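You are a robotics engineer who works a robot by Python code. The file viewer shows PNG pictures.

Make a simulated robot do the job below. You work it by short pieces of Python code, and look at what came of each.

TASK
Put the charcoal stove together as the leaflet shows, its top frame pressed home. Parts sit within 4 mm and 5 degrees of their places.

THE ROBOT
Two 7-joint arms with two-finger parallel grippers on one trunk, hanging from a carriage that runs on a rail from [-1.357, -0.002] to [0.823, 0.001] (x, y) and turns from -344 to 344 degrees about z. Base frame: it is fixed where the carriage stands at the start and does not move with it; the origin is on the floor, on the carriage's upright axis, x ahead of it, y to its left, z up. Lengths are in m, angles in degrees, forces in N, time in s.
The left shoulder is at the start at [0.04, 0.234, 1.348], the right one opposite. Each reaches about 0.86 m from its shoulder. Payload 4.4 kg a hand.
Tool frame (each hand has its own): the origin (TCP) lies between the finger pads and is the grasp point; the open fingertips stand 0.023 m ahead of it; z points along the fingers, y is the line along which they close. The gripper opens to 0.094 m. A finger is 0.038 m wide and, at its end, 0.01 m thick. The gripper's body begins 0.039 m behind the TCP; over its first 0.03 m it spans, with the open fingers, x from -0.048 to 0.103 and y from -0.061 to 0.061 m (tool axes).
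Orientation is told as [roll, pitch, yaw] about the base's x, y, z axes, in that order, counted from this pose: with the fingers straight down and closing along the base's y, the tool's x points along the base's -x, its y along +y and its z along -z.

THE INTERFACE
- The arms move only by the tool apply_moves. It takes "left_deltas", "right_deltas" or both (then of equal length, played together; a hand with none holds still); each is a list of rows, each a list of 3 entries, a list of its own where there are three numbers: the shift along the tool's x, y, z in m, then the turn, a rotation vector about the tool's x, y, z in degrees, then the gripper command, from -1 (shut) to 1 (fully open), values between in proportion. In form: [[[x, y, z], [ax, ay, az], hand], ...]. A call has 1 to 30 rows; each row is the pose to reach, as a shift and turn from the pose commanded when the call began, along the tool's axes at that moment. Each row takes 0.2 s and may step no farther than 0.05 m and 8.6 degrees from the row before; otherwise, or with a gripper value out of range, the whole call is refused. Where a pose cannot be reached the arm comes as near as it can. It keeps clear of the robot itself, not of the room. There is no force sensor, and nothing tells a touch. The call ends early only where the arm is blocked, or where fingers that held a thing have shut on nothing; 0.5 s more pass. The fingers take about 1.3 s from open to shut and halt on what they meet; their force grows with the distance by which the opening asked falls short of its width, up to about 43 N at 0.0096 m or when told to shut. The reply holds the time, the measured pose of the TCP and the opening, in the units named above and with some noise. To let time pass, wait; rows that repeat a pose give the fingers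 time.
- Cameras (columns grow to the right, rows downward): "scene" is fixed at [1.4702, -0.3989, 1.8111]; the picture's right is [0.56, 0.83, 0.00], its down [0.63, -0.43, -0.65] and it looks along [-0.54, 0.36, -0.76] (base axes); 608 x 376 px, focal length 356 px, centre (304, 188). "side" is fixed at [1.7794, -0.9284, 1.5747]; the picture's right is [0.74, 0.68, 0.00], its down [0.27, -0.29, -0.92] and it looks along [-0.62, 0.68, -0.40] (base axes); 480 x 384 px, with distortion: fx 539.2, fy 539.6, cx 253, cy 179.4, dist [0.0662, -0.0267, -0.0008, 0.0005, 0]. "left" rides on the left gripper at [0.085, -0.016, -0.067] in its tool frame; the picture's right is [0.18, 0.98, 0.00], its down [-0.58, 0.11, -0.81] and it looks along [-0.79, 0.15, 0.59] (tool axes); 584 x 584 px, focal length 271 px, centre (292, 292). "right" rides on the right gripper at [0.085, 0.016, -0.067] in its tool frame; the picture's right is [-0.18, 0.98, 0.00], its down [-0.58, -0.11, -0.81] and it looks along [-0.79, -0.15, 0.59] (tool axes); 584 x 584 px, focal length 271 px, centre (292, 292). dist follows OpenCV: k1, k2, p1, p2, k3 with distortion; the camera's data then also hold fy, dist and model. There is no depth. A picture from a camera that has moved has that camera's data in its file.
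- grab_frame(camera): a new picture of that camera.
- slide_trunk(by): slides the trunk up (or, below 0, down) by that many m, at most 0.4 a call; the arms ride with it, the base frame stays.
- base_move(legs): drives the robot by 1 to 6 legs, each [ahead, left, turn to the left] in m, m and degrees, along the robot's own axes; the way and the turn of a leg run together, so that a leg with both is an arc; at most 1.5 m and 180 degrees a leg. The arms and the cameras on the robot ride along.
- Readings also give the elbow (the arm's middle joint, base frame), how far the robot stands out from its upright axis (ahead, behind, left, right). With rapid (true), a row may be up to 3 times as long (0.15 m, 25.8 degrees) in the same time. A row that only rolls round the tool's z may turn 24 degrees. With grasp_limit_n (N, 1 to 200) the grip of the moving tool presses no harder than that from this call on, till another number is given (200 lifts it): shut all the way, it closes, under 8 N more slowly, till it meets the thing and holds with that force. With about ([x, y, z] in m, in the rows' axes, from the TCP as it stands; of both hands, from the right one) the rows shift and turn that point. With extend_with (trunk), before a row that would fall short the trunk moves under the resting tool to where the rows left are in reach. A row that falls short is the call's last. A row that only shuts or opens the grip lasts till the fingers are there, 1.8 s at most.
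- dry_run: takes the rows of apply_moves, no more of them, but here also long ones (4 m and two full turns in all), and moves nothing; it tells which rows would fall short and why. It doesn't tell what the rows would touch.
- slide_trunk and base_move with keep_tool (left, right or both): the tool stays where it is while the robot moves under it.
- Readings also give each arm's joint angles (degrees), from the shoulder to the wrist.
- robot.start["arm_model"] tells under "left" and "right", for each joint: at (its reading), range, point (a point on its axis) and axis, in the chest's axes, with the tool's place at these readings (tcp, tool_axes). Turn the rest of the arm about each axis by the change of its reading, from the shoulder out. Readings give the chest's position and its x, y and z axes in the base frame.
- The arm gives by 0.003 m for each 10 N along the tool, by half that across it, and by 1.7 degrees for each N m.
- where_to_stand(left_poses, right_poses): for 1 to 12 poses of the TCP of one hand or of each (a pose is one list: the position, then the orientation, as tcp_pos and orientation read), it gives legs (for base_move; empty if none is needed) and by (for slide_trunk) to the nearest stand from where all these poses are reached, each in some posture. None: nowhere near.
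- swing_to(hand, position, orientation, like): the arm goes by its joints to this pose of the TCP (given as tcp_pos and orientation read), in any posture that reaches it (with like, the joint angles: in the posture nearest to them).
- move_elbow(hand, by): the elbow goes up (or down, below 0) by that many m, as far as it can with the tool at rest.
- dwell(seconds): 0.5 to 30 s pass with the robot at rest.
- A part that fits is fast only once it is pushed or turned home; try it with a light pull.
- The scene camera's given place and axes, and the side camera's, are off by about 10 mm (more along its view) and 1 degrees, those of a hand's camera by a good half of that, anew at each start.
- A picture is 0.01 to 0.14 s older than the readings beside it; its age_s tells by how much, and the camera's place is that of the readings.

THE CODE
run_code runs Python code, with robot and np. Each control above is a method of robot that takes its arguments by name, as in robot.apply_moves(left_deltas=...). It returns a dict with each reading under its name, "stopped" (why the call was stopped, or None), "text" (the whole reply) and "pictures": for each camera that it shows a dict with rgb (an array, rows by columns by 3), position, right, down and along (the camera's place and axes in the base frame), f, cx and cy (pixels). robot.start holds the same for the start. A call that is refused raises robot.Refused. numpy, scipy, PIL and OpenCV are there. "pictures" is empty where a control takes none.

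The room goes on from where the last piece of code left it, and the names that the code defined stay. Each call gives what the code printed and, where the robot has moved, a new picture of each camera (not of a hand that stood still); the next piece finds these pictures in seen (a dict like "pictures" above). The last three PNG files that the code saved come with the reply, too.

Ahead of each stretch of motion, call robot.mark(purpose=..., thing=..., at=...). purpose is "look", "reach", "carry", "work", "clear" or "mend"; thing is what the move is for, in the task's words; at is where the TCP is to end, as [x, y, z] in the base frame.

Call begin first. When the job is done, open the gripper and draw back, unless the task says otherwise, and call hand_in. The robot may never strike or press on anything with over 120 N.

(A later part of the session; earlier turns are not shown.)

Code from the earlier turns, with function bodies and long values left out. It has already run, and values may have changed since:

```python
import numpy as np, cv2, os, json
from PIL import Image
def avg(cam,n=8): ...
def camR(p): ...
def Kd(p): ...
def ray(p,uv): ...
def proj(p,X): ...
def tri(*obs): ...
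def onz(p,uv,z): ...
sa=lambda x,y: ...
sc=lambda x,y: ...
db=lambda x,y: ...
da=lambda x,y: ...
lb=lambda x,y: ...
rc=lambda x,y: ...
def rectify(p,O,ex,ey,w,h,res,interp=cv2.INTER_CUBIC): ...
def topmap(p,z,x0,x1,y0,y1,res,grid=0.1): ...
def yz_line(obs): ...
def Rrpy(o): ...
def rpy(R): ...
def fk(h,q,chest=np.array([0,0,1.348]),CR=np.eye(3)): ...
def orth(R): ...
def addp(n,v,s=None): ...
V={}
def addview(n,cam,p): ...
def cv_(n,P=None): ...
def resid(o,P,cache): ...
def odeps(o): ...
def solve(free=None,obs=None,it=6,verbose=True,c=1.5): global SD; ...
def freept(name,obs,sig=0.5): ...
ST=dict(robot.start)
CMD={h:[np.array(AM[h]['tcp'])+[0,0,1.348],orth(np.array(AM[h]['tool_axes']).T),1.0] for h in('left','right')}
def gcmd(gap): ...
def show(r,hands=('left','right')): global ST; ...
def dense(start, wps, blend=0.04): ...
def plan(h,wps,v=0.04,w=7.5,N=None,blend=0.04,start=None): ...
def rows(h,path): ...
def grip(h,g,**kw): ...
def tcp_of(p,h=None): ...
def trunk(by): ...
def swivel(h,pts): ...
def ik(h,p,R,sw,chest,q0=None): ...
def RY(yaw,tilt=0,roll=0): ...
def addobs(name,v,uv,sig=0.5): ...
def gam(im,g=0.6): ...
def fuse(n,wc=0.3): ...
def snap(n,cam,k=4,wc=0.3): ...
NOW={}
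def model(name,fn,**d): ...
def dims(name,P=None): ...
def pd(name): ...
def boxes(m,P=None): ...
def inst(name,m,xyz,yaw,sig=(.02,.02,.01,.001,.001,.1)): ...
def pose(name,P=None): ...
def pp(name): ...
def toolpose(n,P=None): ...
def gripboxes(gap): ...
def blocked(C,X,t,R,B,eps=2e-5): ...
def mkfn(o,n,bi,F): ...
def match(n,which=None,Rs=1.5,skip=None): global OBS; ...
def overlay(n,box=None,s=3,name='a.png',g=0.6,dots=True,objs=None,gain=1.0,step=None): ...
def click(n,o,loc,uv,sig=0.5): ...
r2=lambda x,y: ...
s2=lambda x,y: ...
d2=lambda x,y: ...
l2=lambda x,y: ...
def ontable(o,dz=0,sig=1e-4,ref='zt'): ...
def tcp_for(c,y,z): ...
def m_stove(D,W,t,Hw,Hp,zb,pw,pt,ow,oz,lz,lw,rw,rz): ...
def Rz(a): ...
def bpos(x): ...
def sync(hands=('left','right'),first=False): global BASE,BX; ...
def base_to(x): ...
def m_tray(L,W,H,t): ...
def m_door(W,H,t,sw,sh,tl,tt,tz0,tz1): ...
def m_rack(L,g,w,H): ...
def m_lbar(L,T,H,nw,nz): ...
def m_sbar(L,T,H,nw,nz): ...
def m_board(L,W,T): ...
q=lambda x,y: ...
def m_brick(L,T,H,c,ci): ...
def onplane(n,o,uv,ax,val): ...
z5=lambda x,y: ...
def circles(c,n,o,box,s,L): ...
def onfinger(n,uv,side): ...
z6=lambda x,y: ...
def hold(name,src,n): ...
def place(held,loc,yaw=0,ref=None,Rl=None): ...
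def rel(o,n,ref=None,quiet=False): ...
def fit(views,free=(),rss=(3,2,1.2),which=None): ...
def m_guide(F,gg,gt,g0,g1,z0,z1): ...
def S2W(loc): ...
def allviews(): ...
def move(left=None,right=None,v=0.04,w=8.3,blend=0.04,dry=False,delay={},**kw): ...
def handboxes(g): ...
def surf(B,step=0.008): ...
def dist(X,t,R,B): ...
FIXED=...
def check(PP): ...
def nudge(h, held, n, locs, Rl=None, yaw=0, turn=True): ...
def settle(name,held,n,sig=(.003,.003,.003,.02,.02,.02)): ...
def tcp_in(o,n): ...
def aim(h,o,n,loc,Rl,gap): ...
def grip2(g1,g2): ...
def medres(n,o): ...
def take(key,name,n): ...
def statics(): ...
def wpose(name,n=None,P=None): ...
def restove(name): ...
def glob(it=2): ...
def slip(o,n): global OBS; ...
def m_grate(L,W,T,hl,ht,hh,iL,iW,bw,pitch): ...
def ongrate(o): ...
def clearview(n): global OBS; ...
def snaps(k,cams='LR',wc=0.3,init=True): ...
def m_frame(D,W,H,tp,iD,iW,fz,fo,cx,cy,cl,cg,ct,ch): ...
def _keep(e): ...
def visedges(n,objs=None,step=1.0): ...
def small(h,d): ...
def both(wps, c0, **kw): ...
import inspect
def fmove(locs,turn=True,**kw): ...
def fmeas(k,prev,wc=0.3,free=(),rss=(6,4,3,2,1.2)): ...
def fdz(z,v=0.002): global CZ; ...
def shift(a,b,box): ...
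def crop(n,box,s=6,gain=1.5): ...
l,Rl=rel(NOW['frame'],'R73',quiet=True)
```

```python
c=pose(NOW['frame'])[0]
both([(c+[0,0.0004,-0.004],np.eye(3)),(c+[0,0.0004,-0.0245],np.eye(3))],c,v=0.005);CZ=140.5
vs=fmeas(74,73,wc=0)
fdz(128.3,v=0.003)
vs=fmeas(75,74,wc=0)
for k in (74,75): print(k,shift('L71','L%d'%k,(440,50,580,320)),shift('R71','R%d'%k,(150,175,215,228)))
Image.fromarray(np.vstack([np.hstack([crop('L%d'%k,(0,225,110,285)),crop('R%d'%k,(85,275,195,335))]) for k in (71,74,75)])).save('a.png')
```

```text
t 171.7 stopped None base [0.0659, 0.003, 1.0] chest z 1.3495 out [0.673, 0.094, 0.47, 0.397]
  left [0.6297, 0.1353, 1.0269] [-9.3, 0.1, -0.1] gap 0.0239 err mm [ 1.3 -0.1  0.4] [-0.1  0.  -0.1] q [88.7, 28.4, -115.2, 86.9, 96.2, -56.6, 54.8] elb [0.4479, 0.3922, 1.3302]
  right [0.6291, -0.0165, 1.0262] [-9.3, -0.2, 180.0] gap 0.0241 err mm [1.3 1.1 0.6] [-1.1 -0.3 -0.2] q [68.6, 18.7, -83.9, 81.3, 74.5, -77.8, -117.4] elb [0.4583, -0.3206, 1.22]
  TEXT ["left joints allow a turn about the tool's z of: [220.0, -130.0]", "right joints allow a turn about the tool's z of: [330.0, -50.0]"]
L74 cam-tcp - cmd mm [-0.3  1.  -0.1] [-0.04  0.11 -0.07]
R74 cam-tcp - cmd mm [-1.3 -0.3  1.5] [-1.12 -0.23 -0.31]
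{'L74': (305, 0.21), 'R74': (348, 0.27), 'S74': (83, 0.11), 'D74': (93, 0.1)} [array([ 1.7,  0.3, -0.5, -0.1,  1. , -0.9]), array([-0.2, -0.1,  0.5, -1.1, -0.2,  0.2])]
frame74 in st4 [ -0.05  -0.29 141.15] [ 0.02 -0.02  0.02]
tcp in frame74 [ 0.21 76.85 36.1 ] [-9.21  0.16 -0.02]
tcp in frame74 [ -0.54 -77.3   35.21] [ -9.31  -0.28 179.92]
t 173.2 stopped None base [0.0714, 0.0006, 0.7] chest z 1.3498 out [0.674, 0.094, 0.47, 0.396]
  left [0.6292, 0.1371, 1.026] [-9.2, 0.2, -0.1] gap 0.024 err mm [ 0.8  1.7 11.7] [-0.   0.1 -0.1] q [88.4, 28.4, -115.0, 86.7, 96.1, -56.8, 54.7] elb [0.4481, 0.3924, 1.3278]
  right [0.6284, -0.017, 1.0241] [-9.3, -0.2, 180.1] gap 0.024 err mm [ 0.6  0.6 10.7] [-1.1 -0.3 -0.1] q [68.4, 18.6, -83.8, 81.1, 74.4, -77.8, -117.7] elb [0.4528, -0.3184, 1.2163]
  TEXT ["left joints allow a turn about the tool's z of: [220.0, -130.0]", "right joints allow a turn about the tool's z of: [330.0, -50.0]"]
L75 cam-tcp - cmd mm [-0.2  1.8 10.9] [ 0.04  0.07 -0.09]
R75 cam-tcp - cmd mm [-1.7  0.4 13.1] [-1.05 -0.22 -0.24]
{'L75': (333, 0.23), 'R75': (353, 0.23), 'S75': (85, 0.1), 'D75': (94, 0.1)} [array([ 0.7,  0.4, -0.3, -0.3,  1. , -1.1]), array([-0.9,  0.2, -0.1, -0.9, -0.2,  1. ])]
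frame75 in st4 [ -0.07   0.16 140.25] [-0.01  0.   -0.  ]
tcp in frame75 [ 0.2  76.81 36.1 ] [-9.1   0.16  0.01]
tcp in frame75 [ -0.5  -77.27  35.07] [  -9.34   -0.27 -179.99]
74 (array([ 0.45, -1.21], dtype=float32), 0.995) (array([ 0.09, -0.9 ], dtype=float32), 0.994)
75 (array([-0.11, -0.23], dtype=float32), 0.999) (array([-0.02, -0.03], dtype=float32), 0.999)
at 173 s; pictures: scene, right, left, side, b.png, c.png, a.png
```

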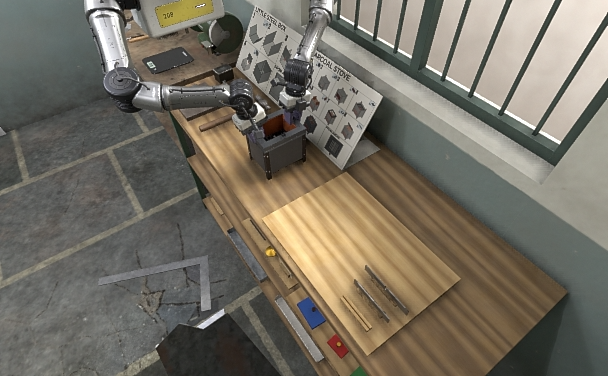

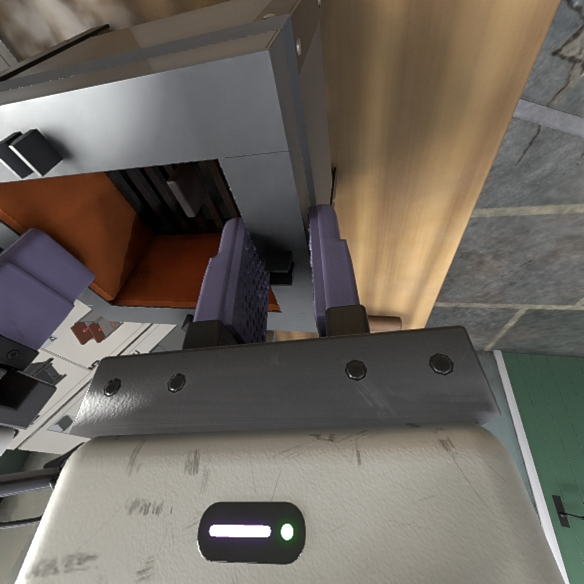

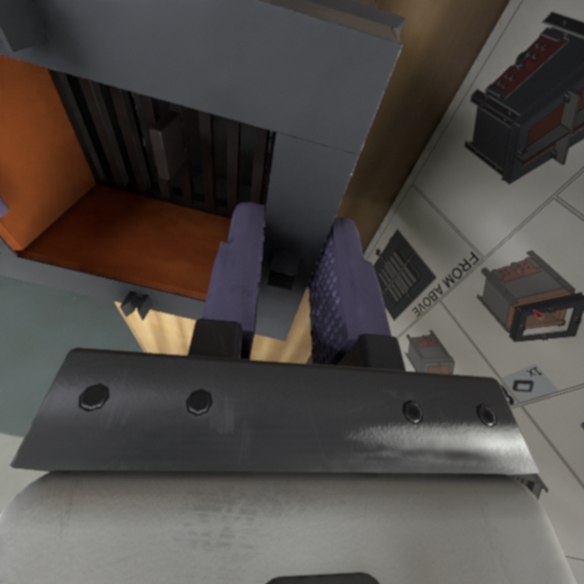

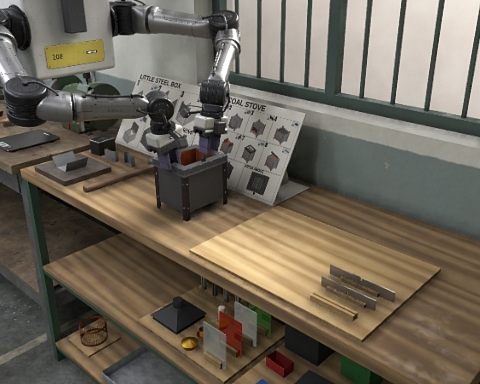

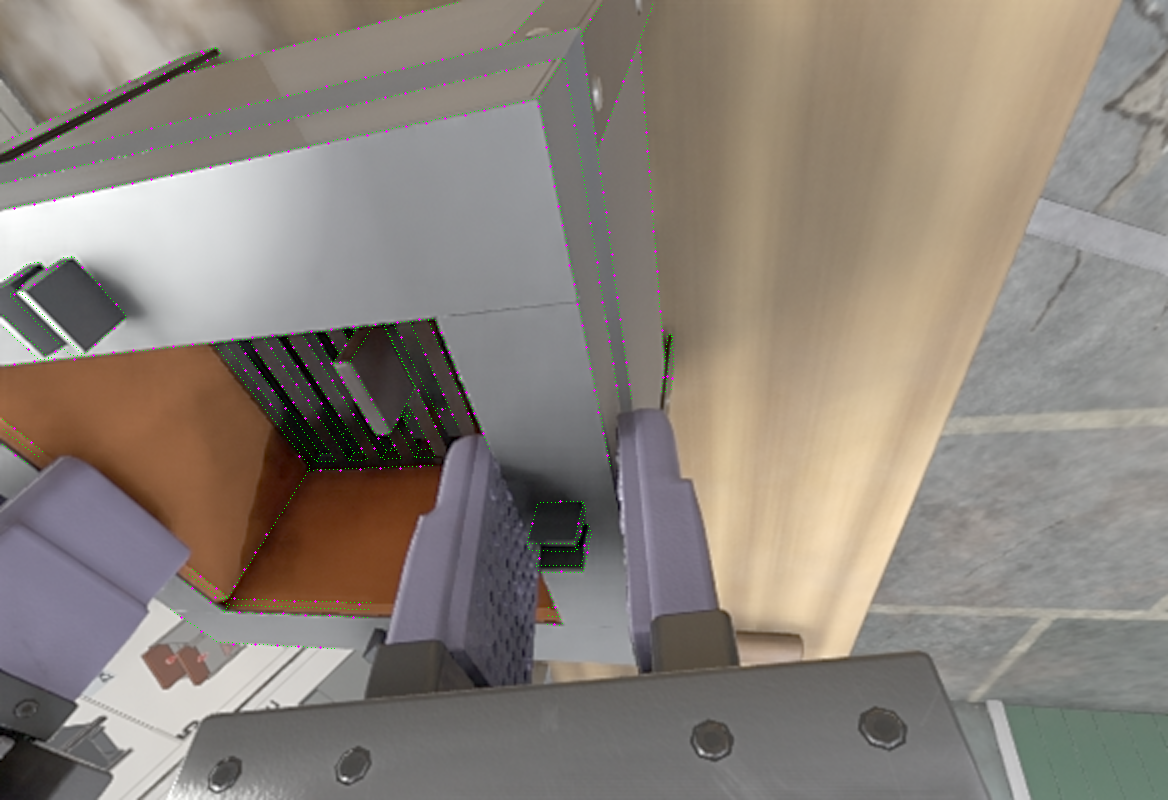

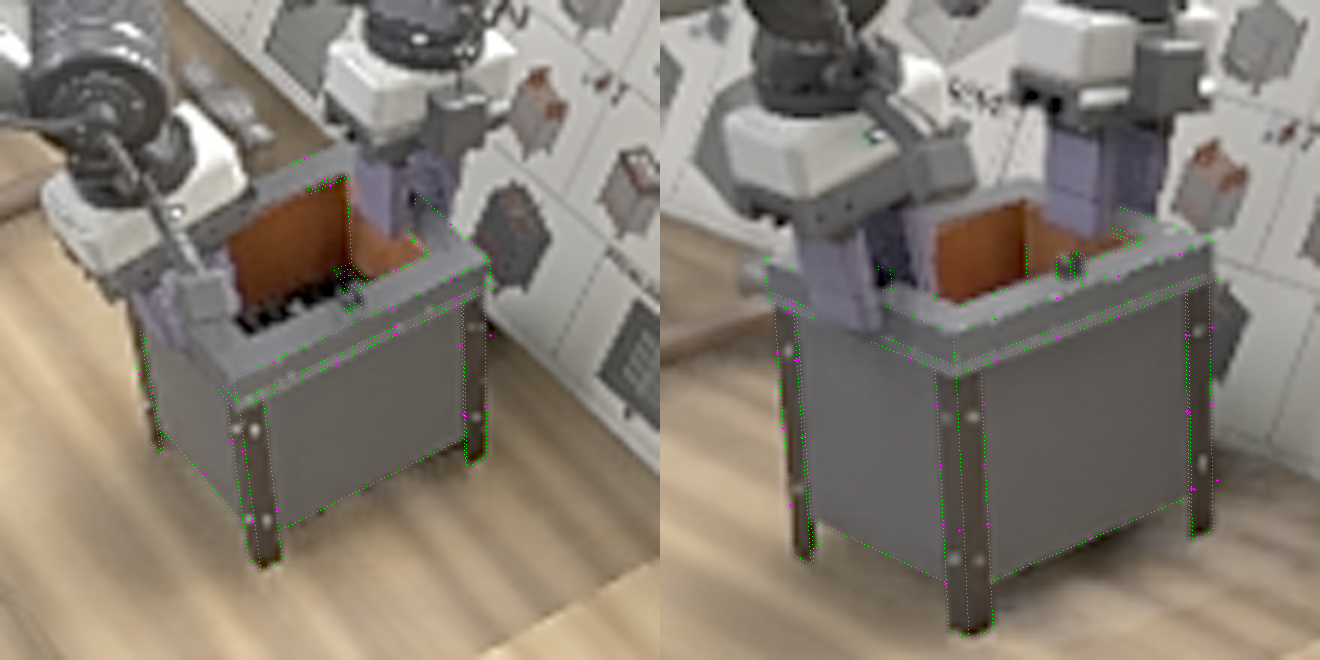

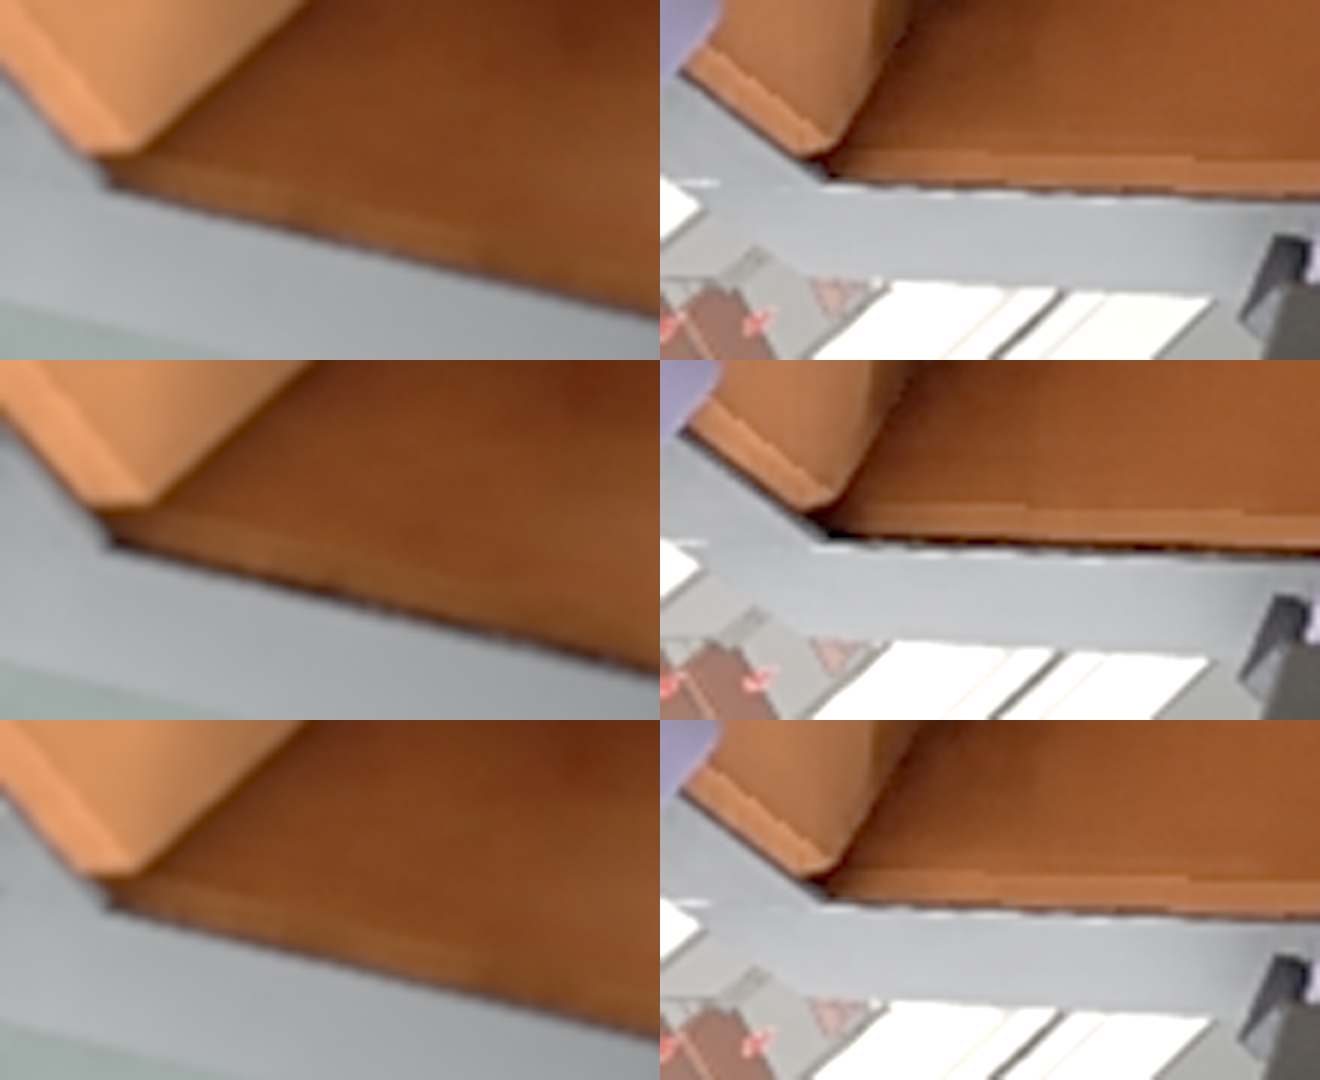

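```python
def fseq(zs):
    global CZ
    PP={h:[(CMD[h][0]+[0,0,(z-CZ)/1000],CMD[h][1],CMD[h][2]) for z in zs] for h in CMD}
    r=robot.apply_moves(**{h+'_deltas':rows(h,PP[h]) for h in PP})
    for h in PP: CMD[h]=list(PP[h][-1])
    CZ=zs[-1];show(r)
fseq([130.5,132.7,134.6,136.2,137.4,138.3,139.0,139.5,139.9,140.2,140.4,140.6])
vs=fmeas(76,75,wc=0)
for k in (74,76): print(k,shift('L75','L%d'%k,(440,50,580,320)),shift('R75','R%d'%k,(150,175,215,228)))
Image.fromarray(np.vstack([np.hstack([crop('L%d'%k,(0,225,110,285)),crop('R%d'%k,(85,275,195,335))]) for k in (74,75,76)])).save('a.png')
```

```text
t 176.2 stopped None base [0.0715, 0.0006, 0.7] chest z 1.3494 out [0.674, 0.094, 0.47, 0.396]
  left [0.6292, 0.1371, 1.0261] [-9.0, 0.2, -0.1] gap 0.024 err mm [ 0.8  1.7 -0.5] [ 0.2  0.1 -0.1] q [88.4, 28.4, -114.8, 86.6, 96.0, -57.1, 54.7] elb [0.4481, 0.3924, 1.3278]
  right [0.6284, -0.0169, 1.0242] [-9.1, -0.2, 180.0] gap 0.024 err mm [ 0.6  0.7 -1.5] [-1.3 -0.3 -0.2] q [68.5, 18.6, -83.8, 81.1, 74.4, -78.0, -117.6] elb [0.4565, -0.3201, 1.2167]
  TEXT ["left joints allow a turn about the tool's z of: [220.0, -130.0]", "right joints allow a turn about the tool's z of: [330.0, -50.0]"]
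L76 cam-tcp - cmd mm [-0.2  1.7 -1.4] [ 0.16  0.1  -0.12]
R76 cam-tcp - cmd mm [-1.7  0.3  0.9] [-1.18 -0.25 -0.26]
{'L76': (320, 0.22), 'R76': (362, 0.28), 'S76': (86, 0.15), 'D76': (96, 0.1)} [array([ 0.6, -0. , -0.7,  0.1,  0.5, -1.1]), array([-0.8,  0.2,  0.3, -1.3, -0.1,  0.4])]
frame76 in st4 [ -0.03   0.14 140.27] [-0.04  0.   -0.01]
tcp in frame76 [ 0.22 76.74 36.26] [-8.93  0.18 -0.02]
tcp in frame76 [ -0.5  -77.22  35.02] [ -9.24  -0.26 179.99]
74 (array([ 0.54, -0.99], dtype=float32), 0.999) (array([ 0.08, -0.88], dtype=float32), 0.994)
76 (array([-0.41, -0.48], dtype=float32), 0.996) (array([-0.18,  0.22], dtype=float32), 0.993)
at 176 s; pictures: scene, side, b.png, c.png, a.png
```

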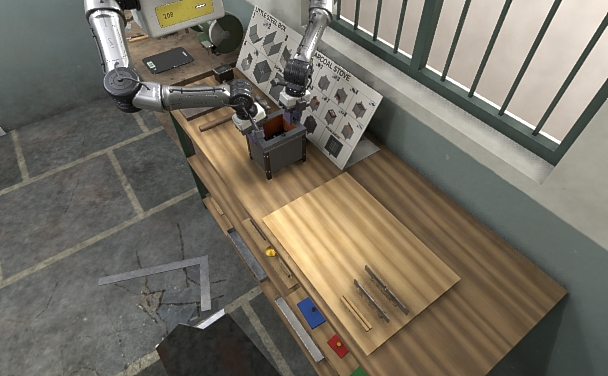

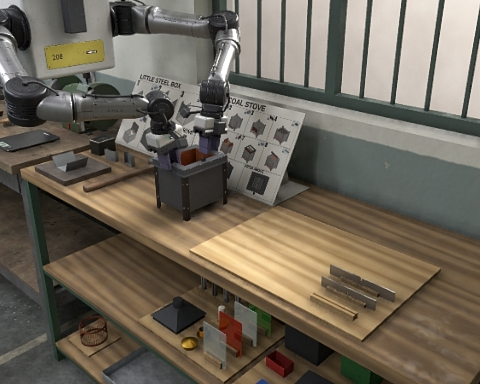

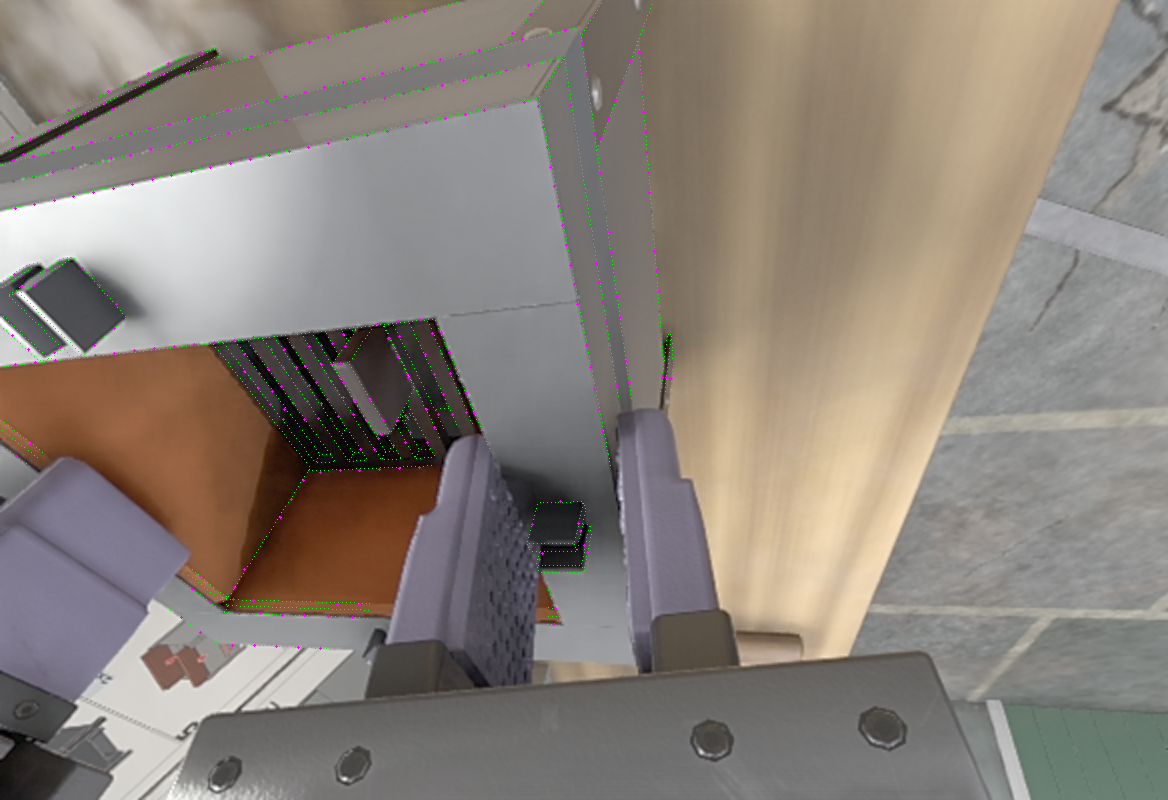

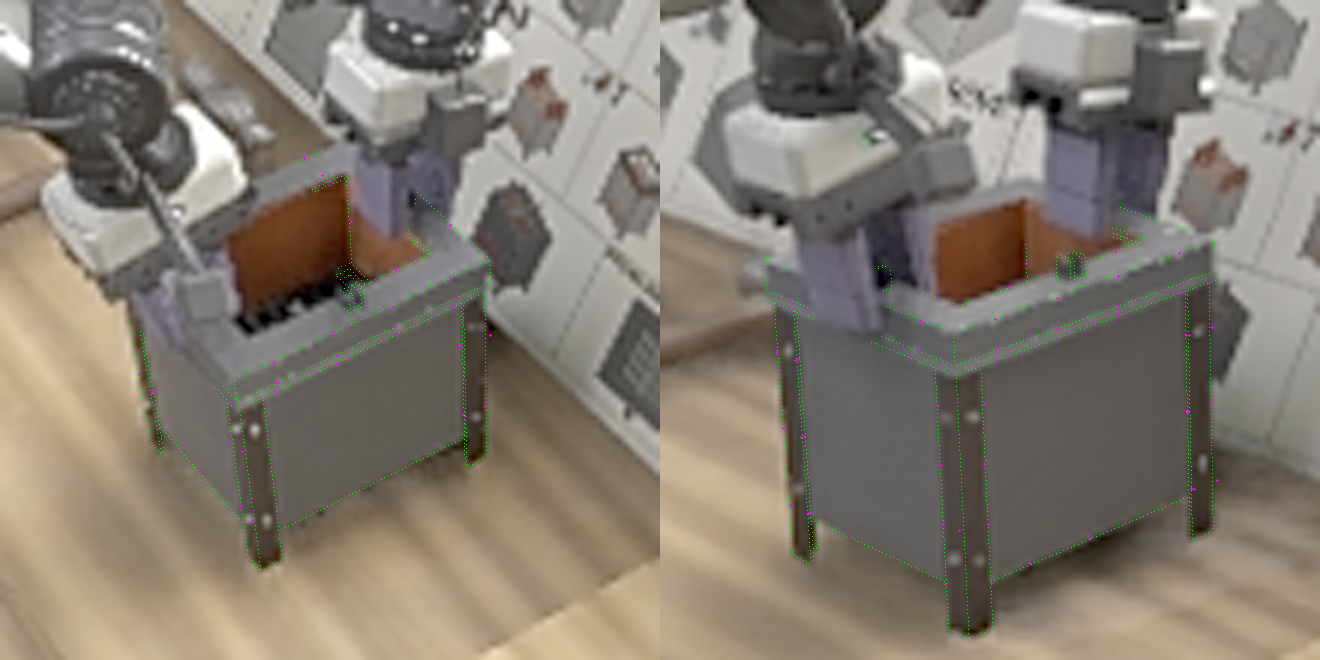

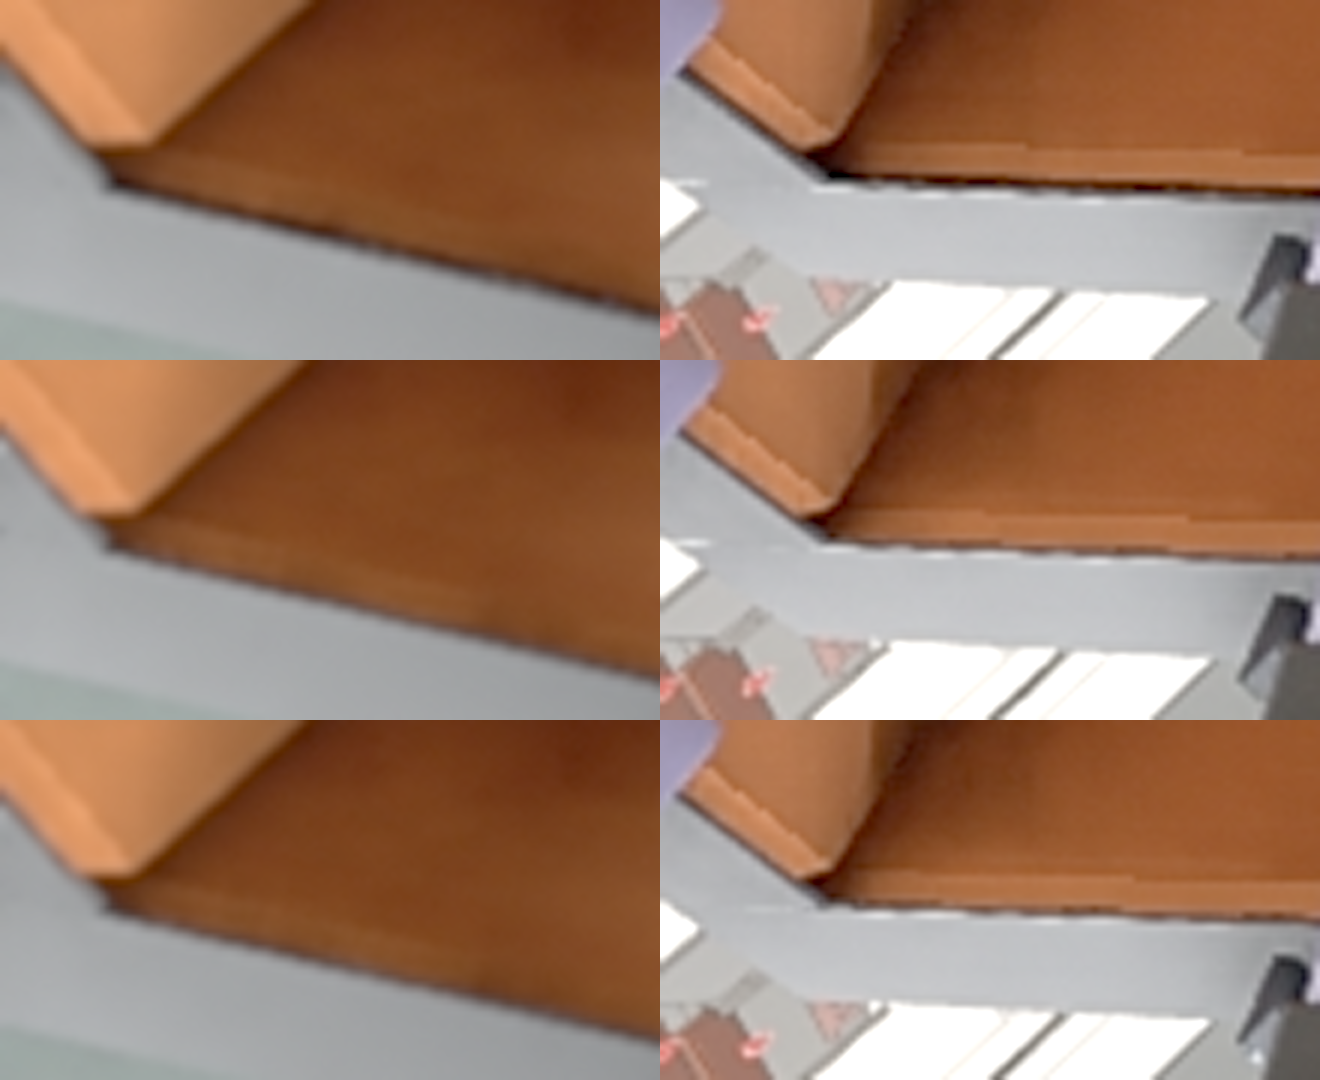

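```python
fseq([140.8,141.0,141.15])
vs=fmeas(77,76,wc=0)
for k in (74,76,77): print(k,shift('L75','L%d'%k,(440,50,580,320)),shift('R75','R%d'%k,(150,175,215,228)),shift('D75','D%d'%k,(188,158,228,178)))
Image.fromarray(np.vstack([np.hstack([crop('L%d'%k,(0,225,110,285)),crop('R%d'%k,(85,275,195,335))]) for k in (74,76,77)])).save('a.png')
```

```text
t 176.9 stopped None base [0.0715, 0.0006, 0.7] chest z 1.3493 out [0.674, 0.094, 0.469, 0.395]
  left [0.6292, 0.137, 1.0262] [-8.9, 0.3, -0.1] gap 0.024 err mm [ 0.8  1.6 -0.9] [ 0.3  0.2 -0.1] q [88.4, 28.3, -114.7, 86.5, 96.1, -57.2, 54.6] elb [0.4481, 0.3924, 1.3278]
  right [0.6284, -0.0169, 1.0242] [-9.0, -0.2, 180.0] gap 0.024 err mm [ 0.6  0.7 -2. ] [-1.4 -0.3 -0.2] q [68.5, 18.5, -83.8, 81.0, 74.4, -78.0, -117.6] elb [0.4543, -0.3185, 1.2195]
  TEXT ["left joints allow a turn about the tool's z of: [220.0, -130.0]", "right joints allow a turn about the tool's z of: [330.0, -50.0]"]
L77 cam-tcp - cmd mm [-0.1  1.7 -1.7] [ 0.25  0.19 -0.13]
R77 cam-tcp - cmd mm [-1.7  0.4  0.3] [-1.24 -0.28 -0.26]
{'L77': (326, 0.22), 'R77': (355, 0.27), 'S77': (86, 0.18), 'D77': (94, 0.1)} [array([ 0.9, -0.1, -0.6, -0.2,  0.7, -1.1]), array([-0.7,  0.3,  0.2, -1. , -0.1,  0.5])]
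frame77 in st4 [ -0.03   0.12 140.31] [-0.06 -0.03  0.  ]
tcp in frame77 [ 0.26 76.73 36.35] [-8.84  0.29 -0.04]
tcp in frame77 [ -0.52 -77.17  35.  ] [ -9.19  -0.27 179.97]
74 (array([ 0.54, -0.99], dtype=float32), 0.999) (array([ 0.08, -0.88], dtype=float32), 0.994) (array([-0.05, -0.4 ], dtype=float32), 0.951)
76 (array([-0.41, -0.48], dtype=float32), 0.996) (array([-0.18,  0.22], dtype=float32), 0.993) (array([ 0.  , -0.03], dtype=float32), 0.999)
77 (array([-0.84, -0.73], dtype=float32), 0.999) (array([-0.33,  0.25], dtype=float32), 0.994) (array([ 0.01, -0.01], dtype=float32), 0.999)
at 177 s; pictures: scene, side, b.png, c.png, a.png
```

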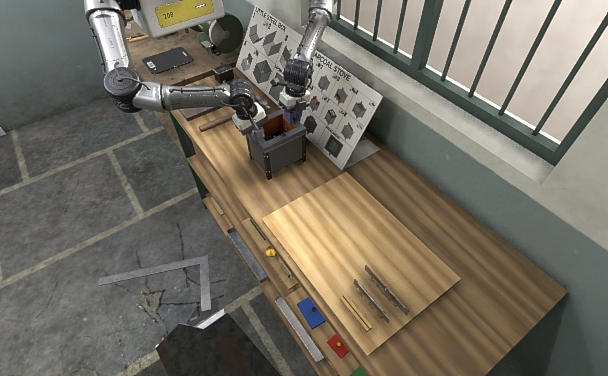

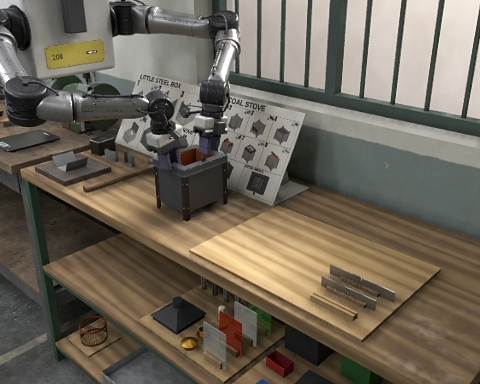

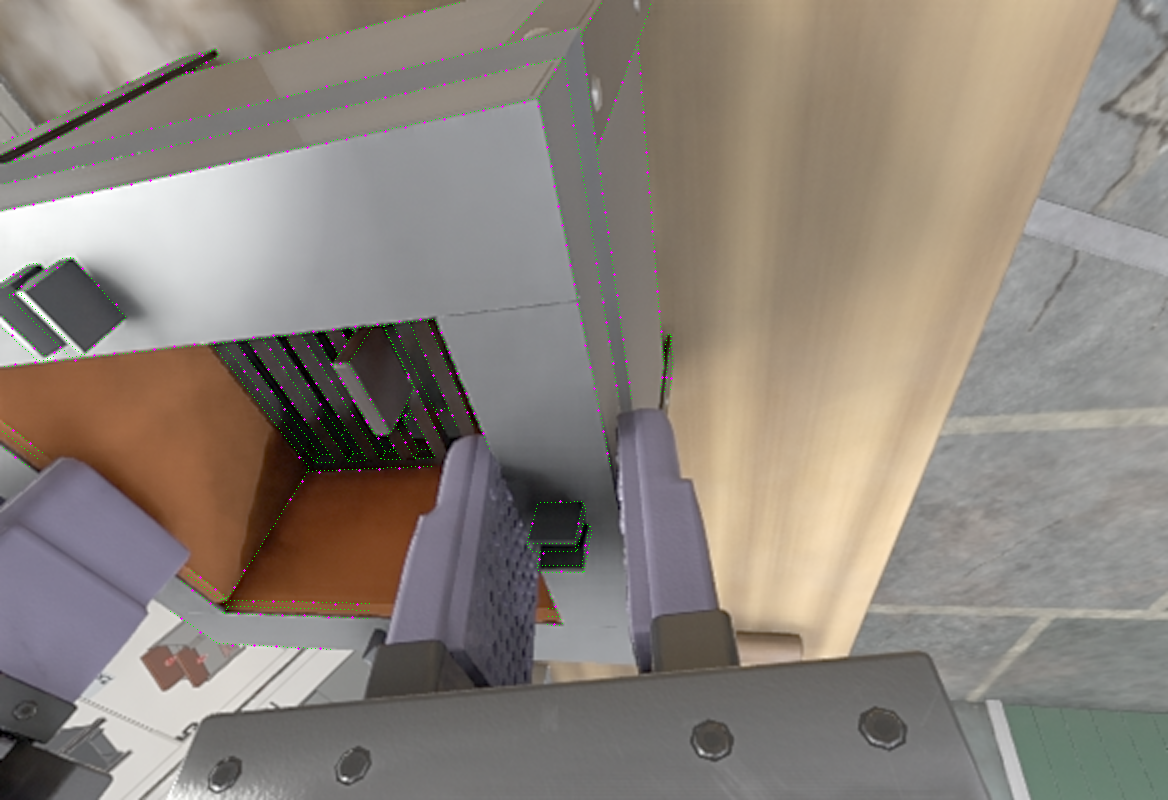

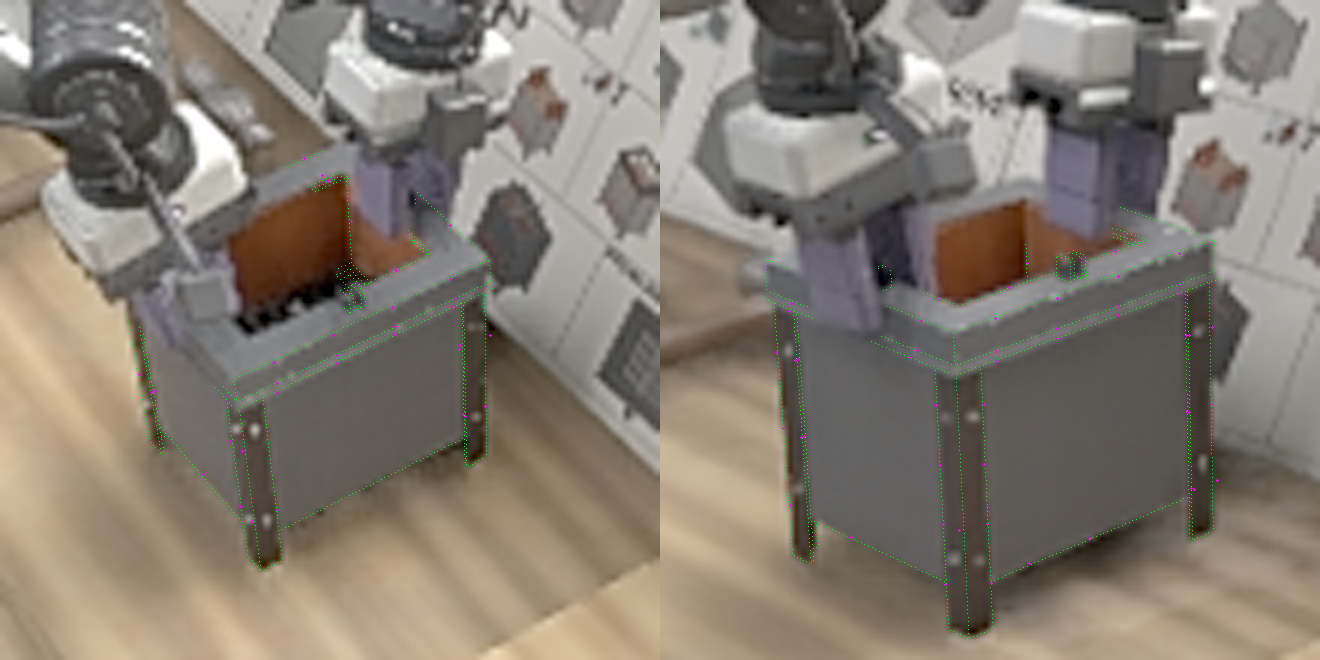

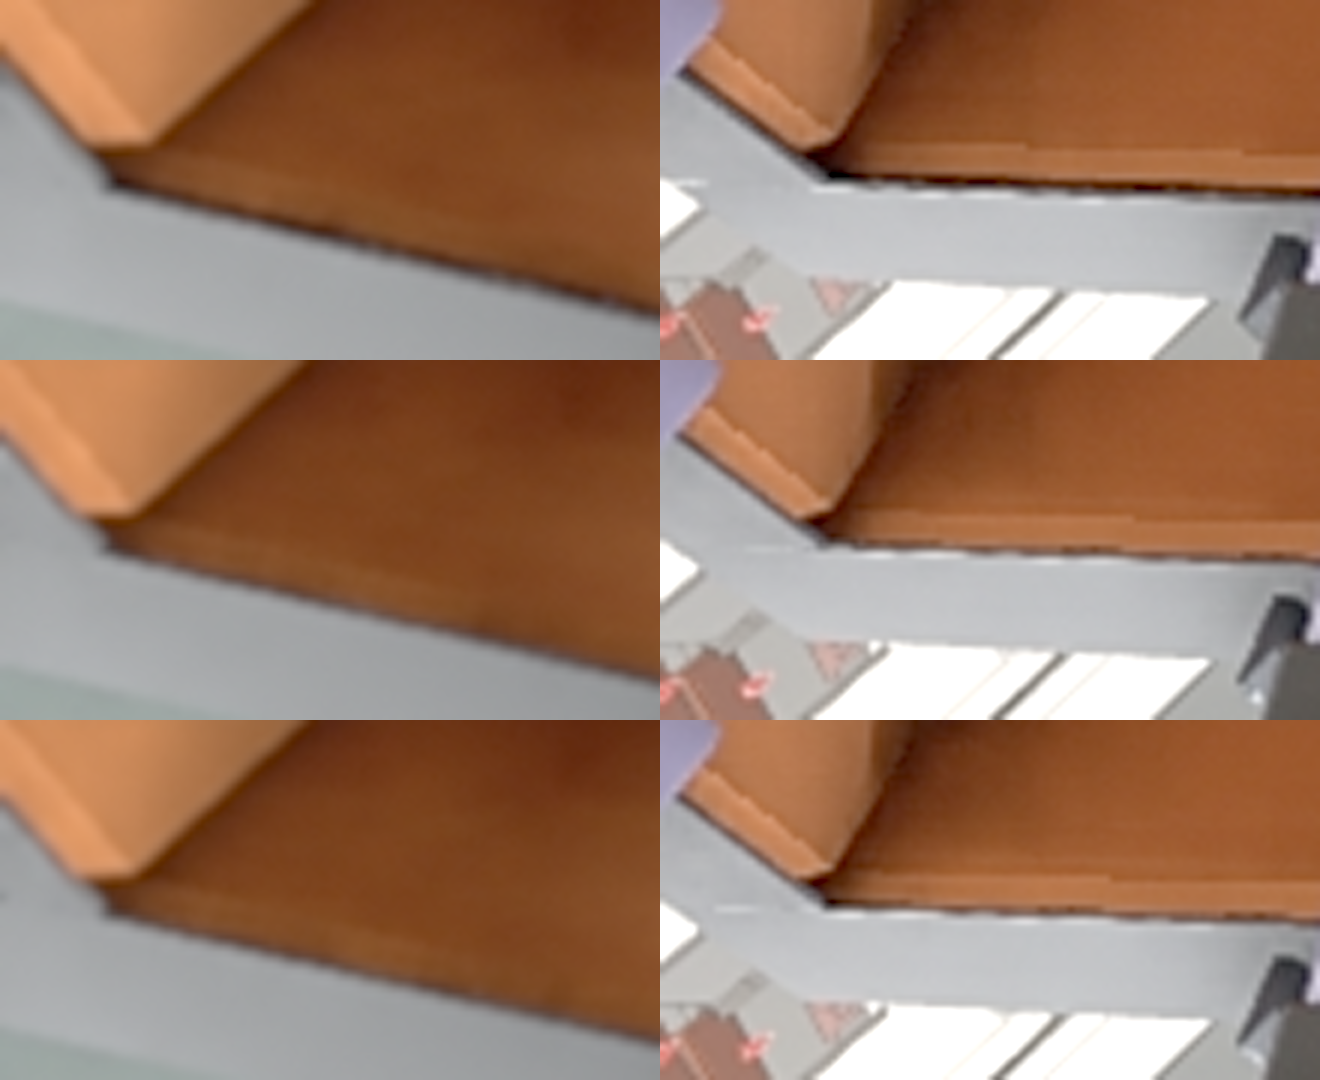

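```python
robot.mark(purpose='clear',thing='top frame',at=[0.6286,0.15,1.07])
g=gcmd(0.036)
PP={h:[(CMD[h][0]+[0,0,(139.3-CZ)/1000],CMD[h][1],gg) for gg in (CMD[h][2],g)] for h in CMD}
r=robot.apply_moves(**{h+'_deltas':rows(h,PP[h]) for h in PP})
for h in PP: CMD[h]=list(PP[h][-1])
show(r)
assert min(r['left_finger_gap'],r['right_finger_gap'])>0.033
Wl=[(CMD['left'][0]+[0,0.002,0.032],CMD['left'][1],g,0.01),(np.array([0.650,0.150,1.072]),RY(0),g)]
Wr=[(CMD['right'][0]+[0,-0.002,0.032],CMD['right'][1],g,0.01),(np.array([0.605,-0.033,1.072]),RY(180),g)]
check(move(left=Wl,right=Wr,v=0.02,dry=True))
pp('lbar0');pp('sbar0');pd('lbar');pd('sbar');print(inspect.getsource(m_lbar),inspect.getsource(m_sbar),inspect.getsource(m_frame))
```

```text
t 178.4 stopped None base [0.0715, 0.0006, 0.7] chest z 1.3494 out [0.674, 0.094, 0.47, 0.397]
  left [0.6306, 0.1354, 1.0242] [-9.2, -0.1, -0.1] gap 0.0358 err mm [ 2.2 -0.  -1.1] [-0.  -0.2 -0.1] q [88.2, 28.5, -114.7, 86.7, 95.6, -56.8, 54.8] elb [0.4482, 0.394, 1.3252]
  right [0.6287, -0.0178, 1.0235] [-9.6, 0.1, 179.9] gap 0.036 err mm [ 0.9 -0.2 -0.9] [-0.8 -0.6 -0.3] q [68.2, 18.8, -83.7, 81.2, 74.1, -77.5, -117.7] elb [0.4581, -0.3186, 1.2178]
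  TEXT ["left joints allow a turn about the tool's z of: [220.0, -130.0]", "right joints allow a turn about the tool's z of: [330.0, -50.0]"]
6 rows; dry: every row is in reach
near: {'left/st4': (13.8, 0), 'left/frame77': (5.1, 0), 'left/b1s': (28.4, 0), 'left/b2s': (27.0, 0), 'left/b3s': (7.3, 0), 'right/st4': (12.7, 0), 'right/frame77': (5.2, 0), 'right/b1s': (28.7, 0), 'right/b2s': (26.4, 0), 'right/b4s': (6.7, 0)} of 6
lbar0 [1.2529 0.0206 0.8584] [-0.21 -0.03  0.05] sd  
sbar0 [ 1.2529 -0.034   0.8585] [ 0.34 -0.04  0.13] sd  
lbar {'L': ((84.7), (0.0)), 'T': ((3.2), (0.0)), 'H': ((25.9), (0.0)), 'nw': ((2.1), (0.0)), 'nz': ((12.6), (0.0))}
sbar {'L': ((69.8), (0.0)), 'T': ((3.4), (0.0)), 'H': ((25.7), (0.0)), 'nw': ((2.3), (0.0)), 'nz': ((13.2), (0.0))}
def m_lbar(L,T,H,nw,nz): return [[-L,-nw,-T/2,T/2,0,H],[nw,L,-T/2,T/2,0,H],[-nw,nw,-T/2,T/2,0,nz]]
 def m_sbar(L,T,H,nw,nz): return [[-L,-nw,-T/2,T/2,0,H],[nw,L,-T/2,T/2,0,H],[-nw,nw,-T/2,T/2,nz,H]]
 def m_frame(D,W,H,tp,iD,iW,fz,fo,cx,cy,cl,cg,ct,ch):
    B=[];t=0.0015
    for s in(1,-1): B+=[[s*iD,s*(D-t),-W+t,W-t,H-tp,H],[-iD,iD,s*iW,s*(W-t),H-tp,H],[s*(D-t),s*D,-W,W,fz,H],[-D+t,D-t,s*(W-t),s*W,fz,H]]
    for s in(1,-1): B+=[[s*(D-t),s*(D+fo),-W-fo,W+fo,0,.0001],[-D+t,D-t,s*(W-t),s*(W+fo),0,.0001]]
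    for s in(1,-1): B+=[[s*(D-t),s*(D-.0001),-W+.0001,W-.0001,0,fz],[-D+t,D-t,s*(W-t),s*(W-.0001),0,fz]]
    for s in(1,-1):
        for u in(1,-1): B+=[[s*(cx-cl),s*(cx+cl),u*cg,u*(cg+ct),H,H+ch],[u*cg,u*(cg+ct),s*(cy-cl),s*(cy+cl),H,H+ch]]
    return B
at 178 s; pictures: scene, right, left, side
```

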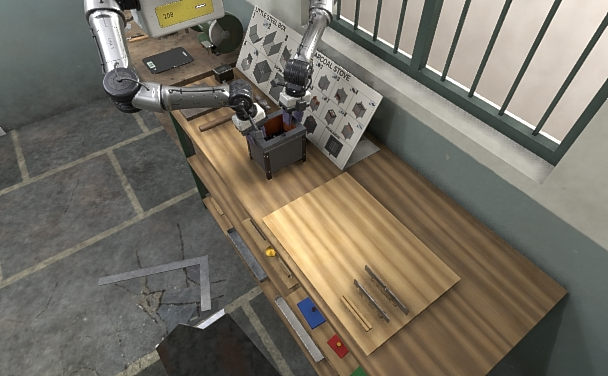

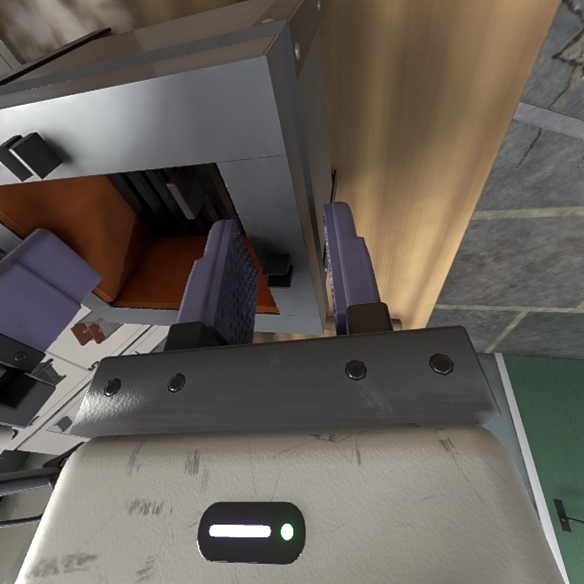

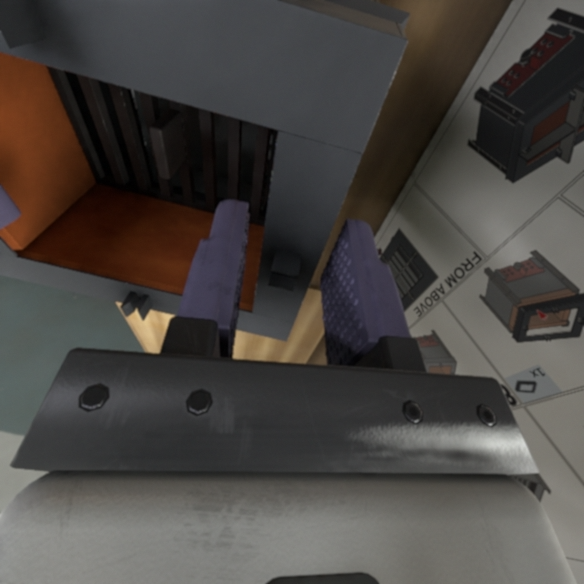

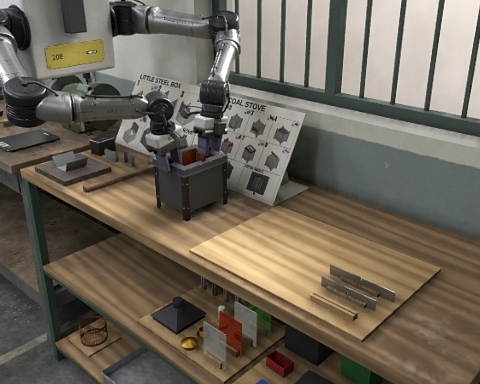

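```python
move(left=Wl,right=Wr,v=0.02)
vs=snaps(78,'LRSD')
settle('frameS','frame77','R78')
for n in vs: V[n]['objs']=['frameS' if o=='frame77' else o for o in V[n]['objs']]
fit(vs,free=['frameS'],rss=(6,4,3,2,1.2));l,Rl=rel('frameS','R78')
print(shift('D75','D78',(188,162,228,178)))
overlay('L78',(0,0,584,400),2,'a.png',gain=1.5);overlay('R78',(0,0,584,400),2,'b.png');
assert abs(l[2]-0.1403)<0.0008 and ST['stands out'][2]<0.50
robot.mark(purpose='reach',thing='short bar',at=[1.227,-0.034,0.8945])
base_to(0.691)
```

```text
t 180.7 stopped None base [0.0715, 0.0006, 0.7] chest z 1.3497 out [0.651, 0.094, 0.455, 0.397]
  left [0.6513, 0.1502, 1.0707] [0.1, -0.2, -0.2] gap 0.0358 err mm [ 1.3  0.2 -1.3] [ 0.1 -0.2 -0.2] q [94.4, 25.9, -116.6, 84.2, 96.8, -65.8, 55.0] elb [0.4534, 0.3754, 1.3621]
  right [0.6068, -0.0327, 1.0714] [0.9, 0.5, 179.8] gap 0.036 err mm [ 1.8  0.3 -0.6] [-0.9 -0.5 -0.2] q [74.8, 19.6, -87.2, 88.9, 75.0, -88.1, -109.7] elb [0.4675, -0.325, 1.2542]
  TEXT ["left joints allow a turn about the tool's z of: [220.0, -120.0]", "right joints allow a turn about the tool's z of: [290.0, -60.0]"]
L78 cam-tcp - cmd mm [ 1.2  1.9 -0.2] [ 0.01 -0.2  -0.12]
R78 cam-tcp - cmd mm [-0.6  1.2 -0. ] [-0.96 -0.46 -0.11]
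{'L78': (375, 0.25), 'R78': (463, 0.2), 'S78': (97, 0.1), 'D78': (109, 0.1)} [array([ 1. ,  0.1,  0.6,  0.1,  0.2, -1. ]), array([-0.8, -0.2, -0.2,  0.7, -1.1, -1.7])]
frameS in st4 [  0.17  -0.1  140.31] [0.07 0.06 0.07]
(array([-0.15,  0.03], dtype=float32), 0.994)
base [0.6884 0.9586]
t 184.4 stopped None base [0.6879, 0.0042, 1.1] chest z 1.3489 out [0.651, 0.094, 0.455, 0.397]
  left [1.2704, 0.1519, 1.0705] [0.1, -0.2, -0.2] gap 0.0358 err mm [ 1.1  0.  -1.5] [ 0.1 -0.2 -0.3] q [94.4, 25.9, -116.6, 84.2, 96.8, -65.8, 55.0] elb [1.0697, 0.3799, 1.3636]
  right [1.224, -0.0298, 1.0713] [0.8, 0.5, 179.8] gap 0.036 err mm [-0.6  1.4 -0.7] [-0.8 -0.5 -0.3] q [74.9, 19.7, -87.2, 89.0, 75.0, -88.1, -109.7] elb [1.0849, -0.3208, 1.2553]
at 184 s; pictures: scene, right, left, side, a.png, b.png
```

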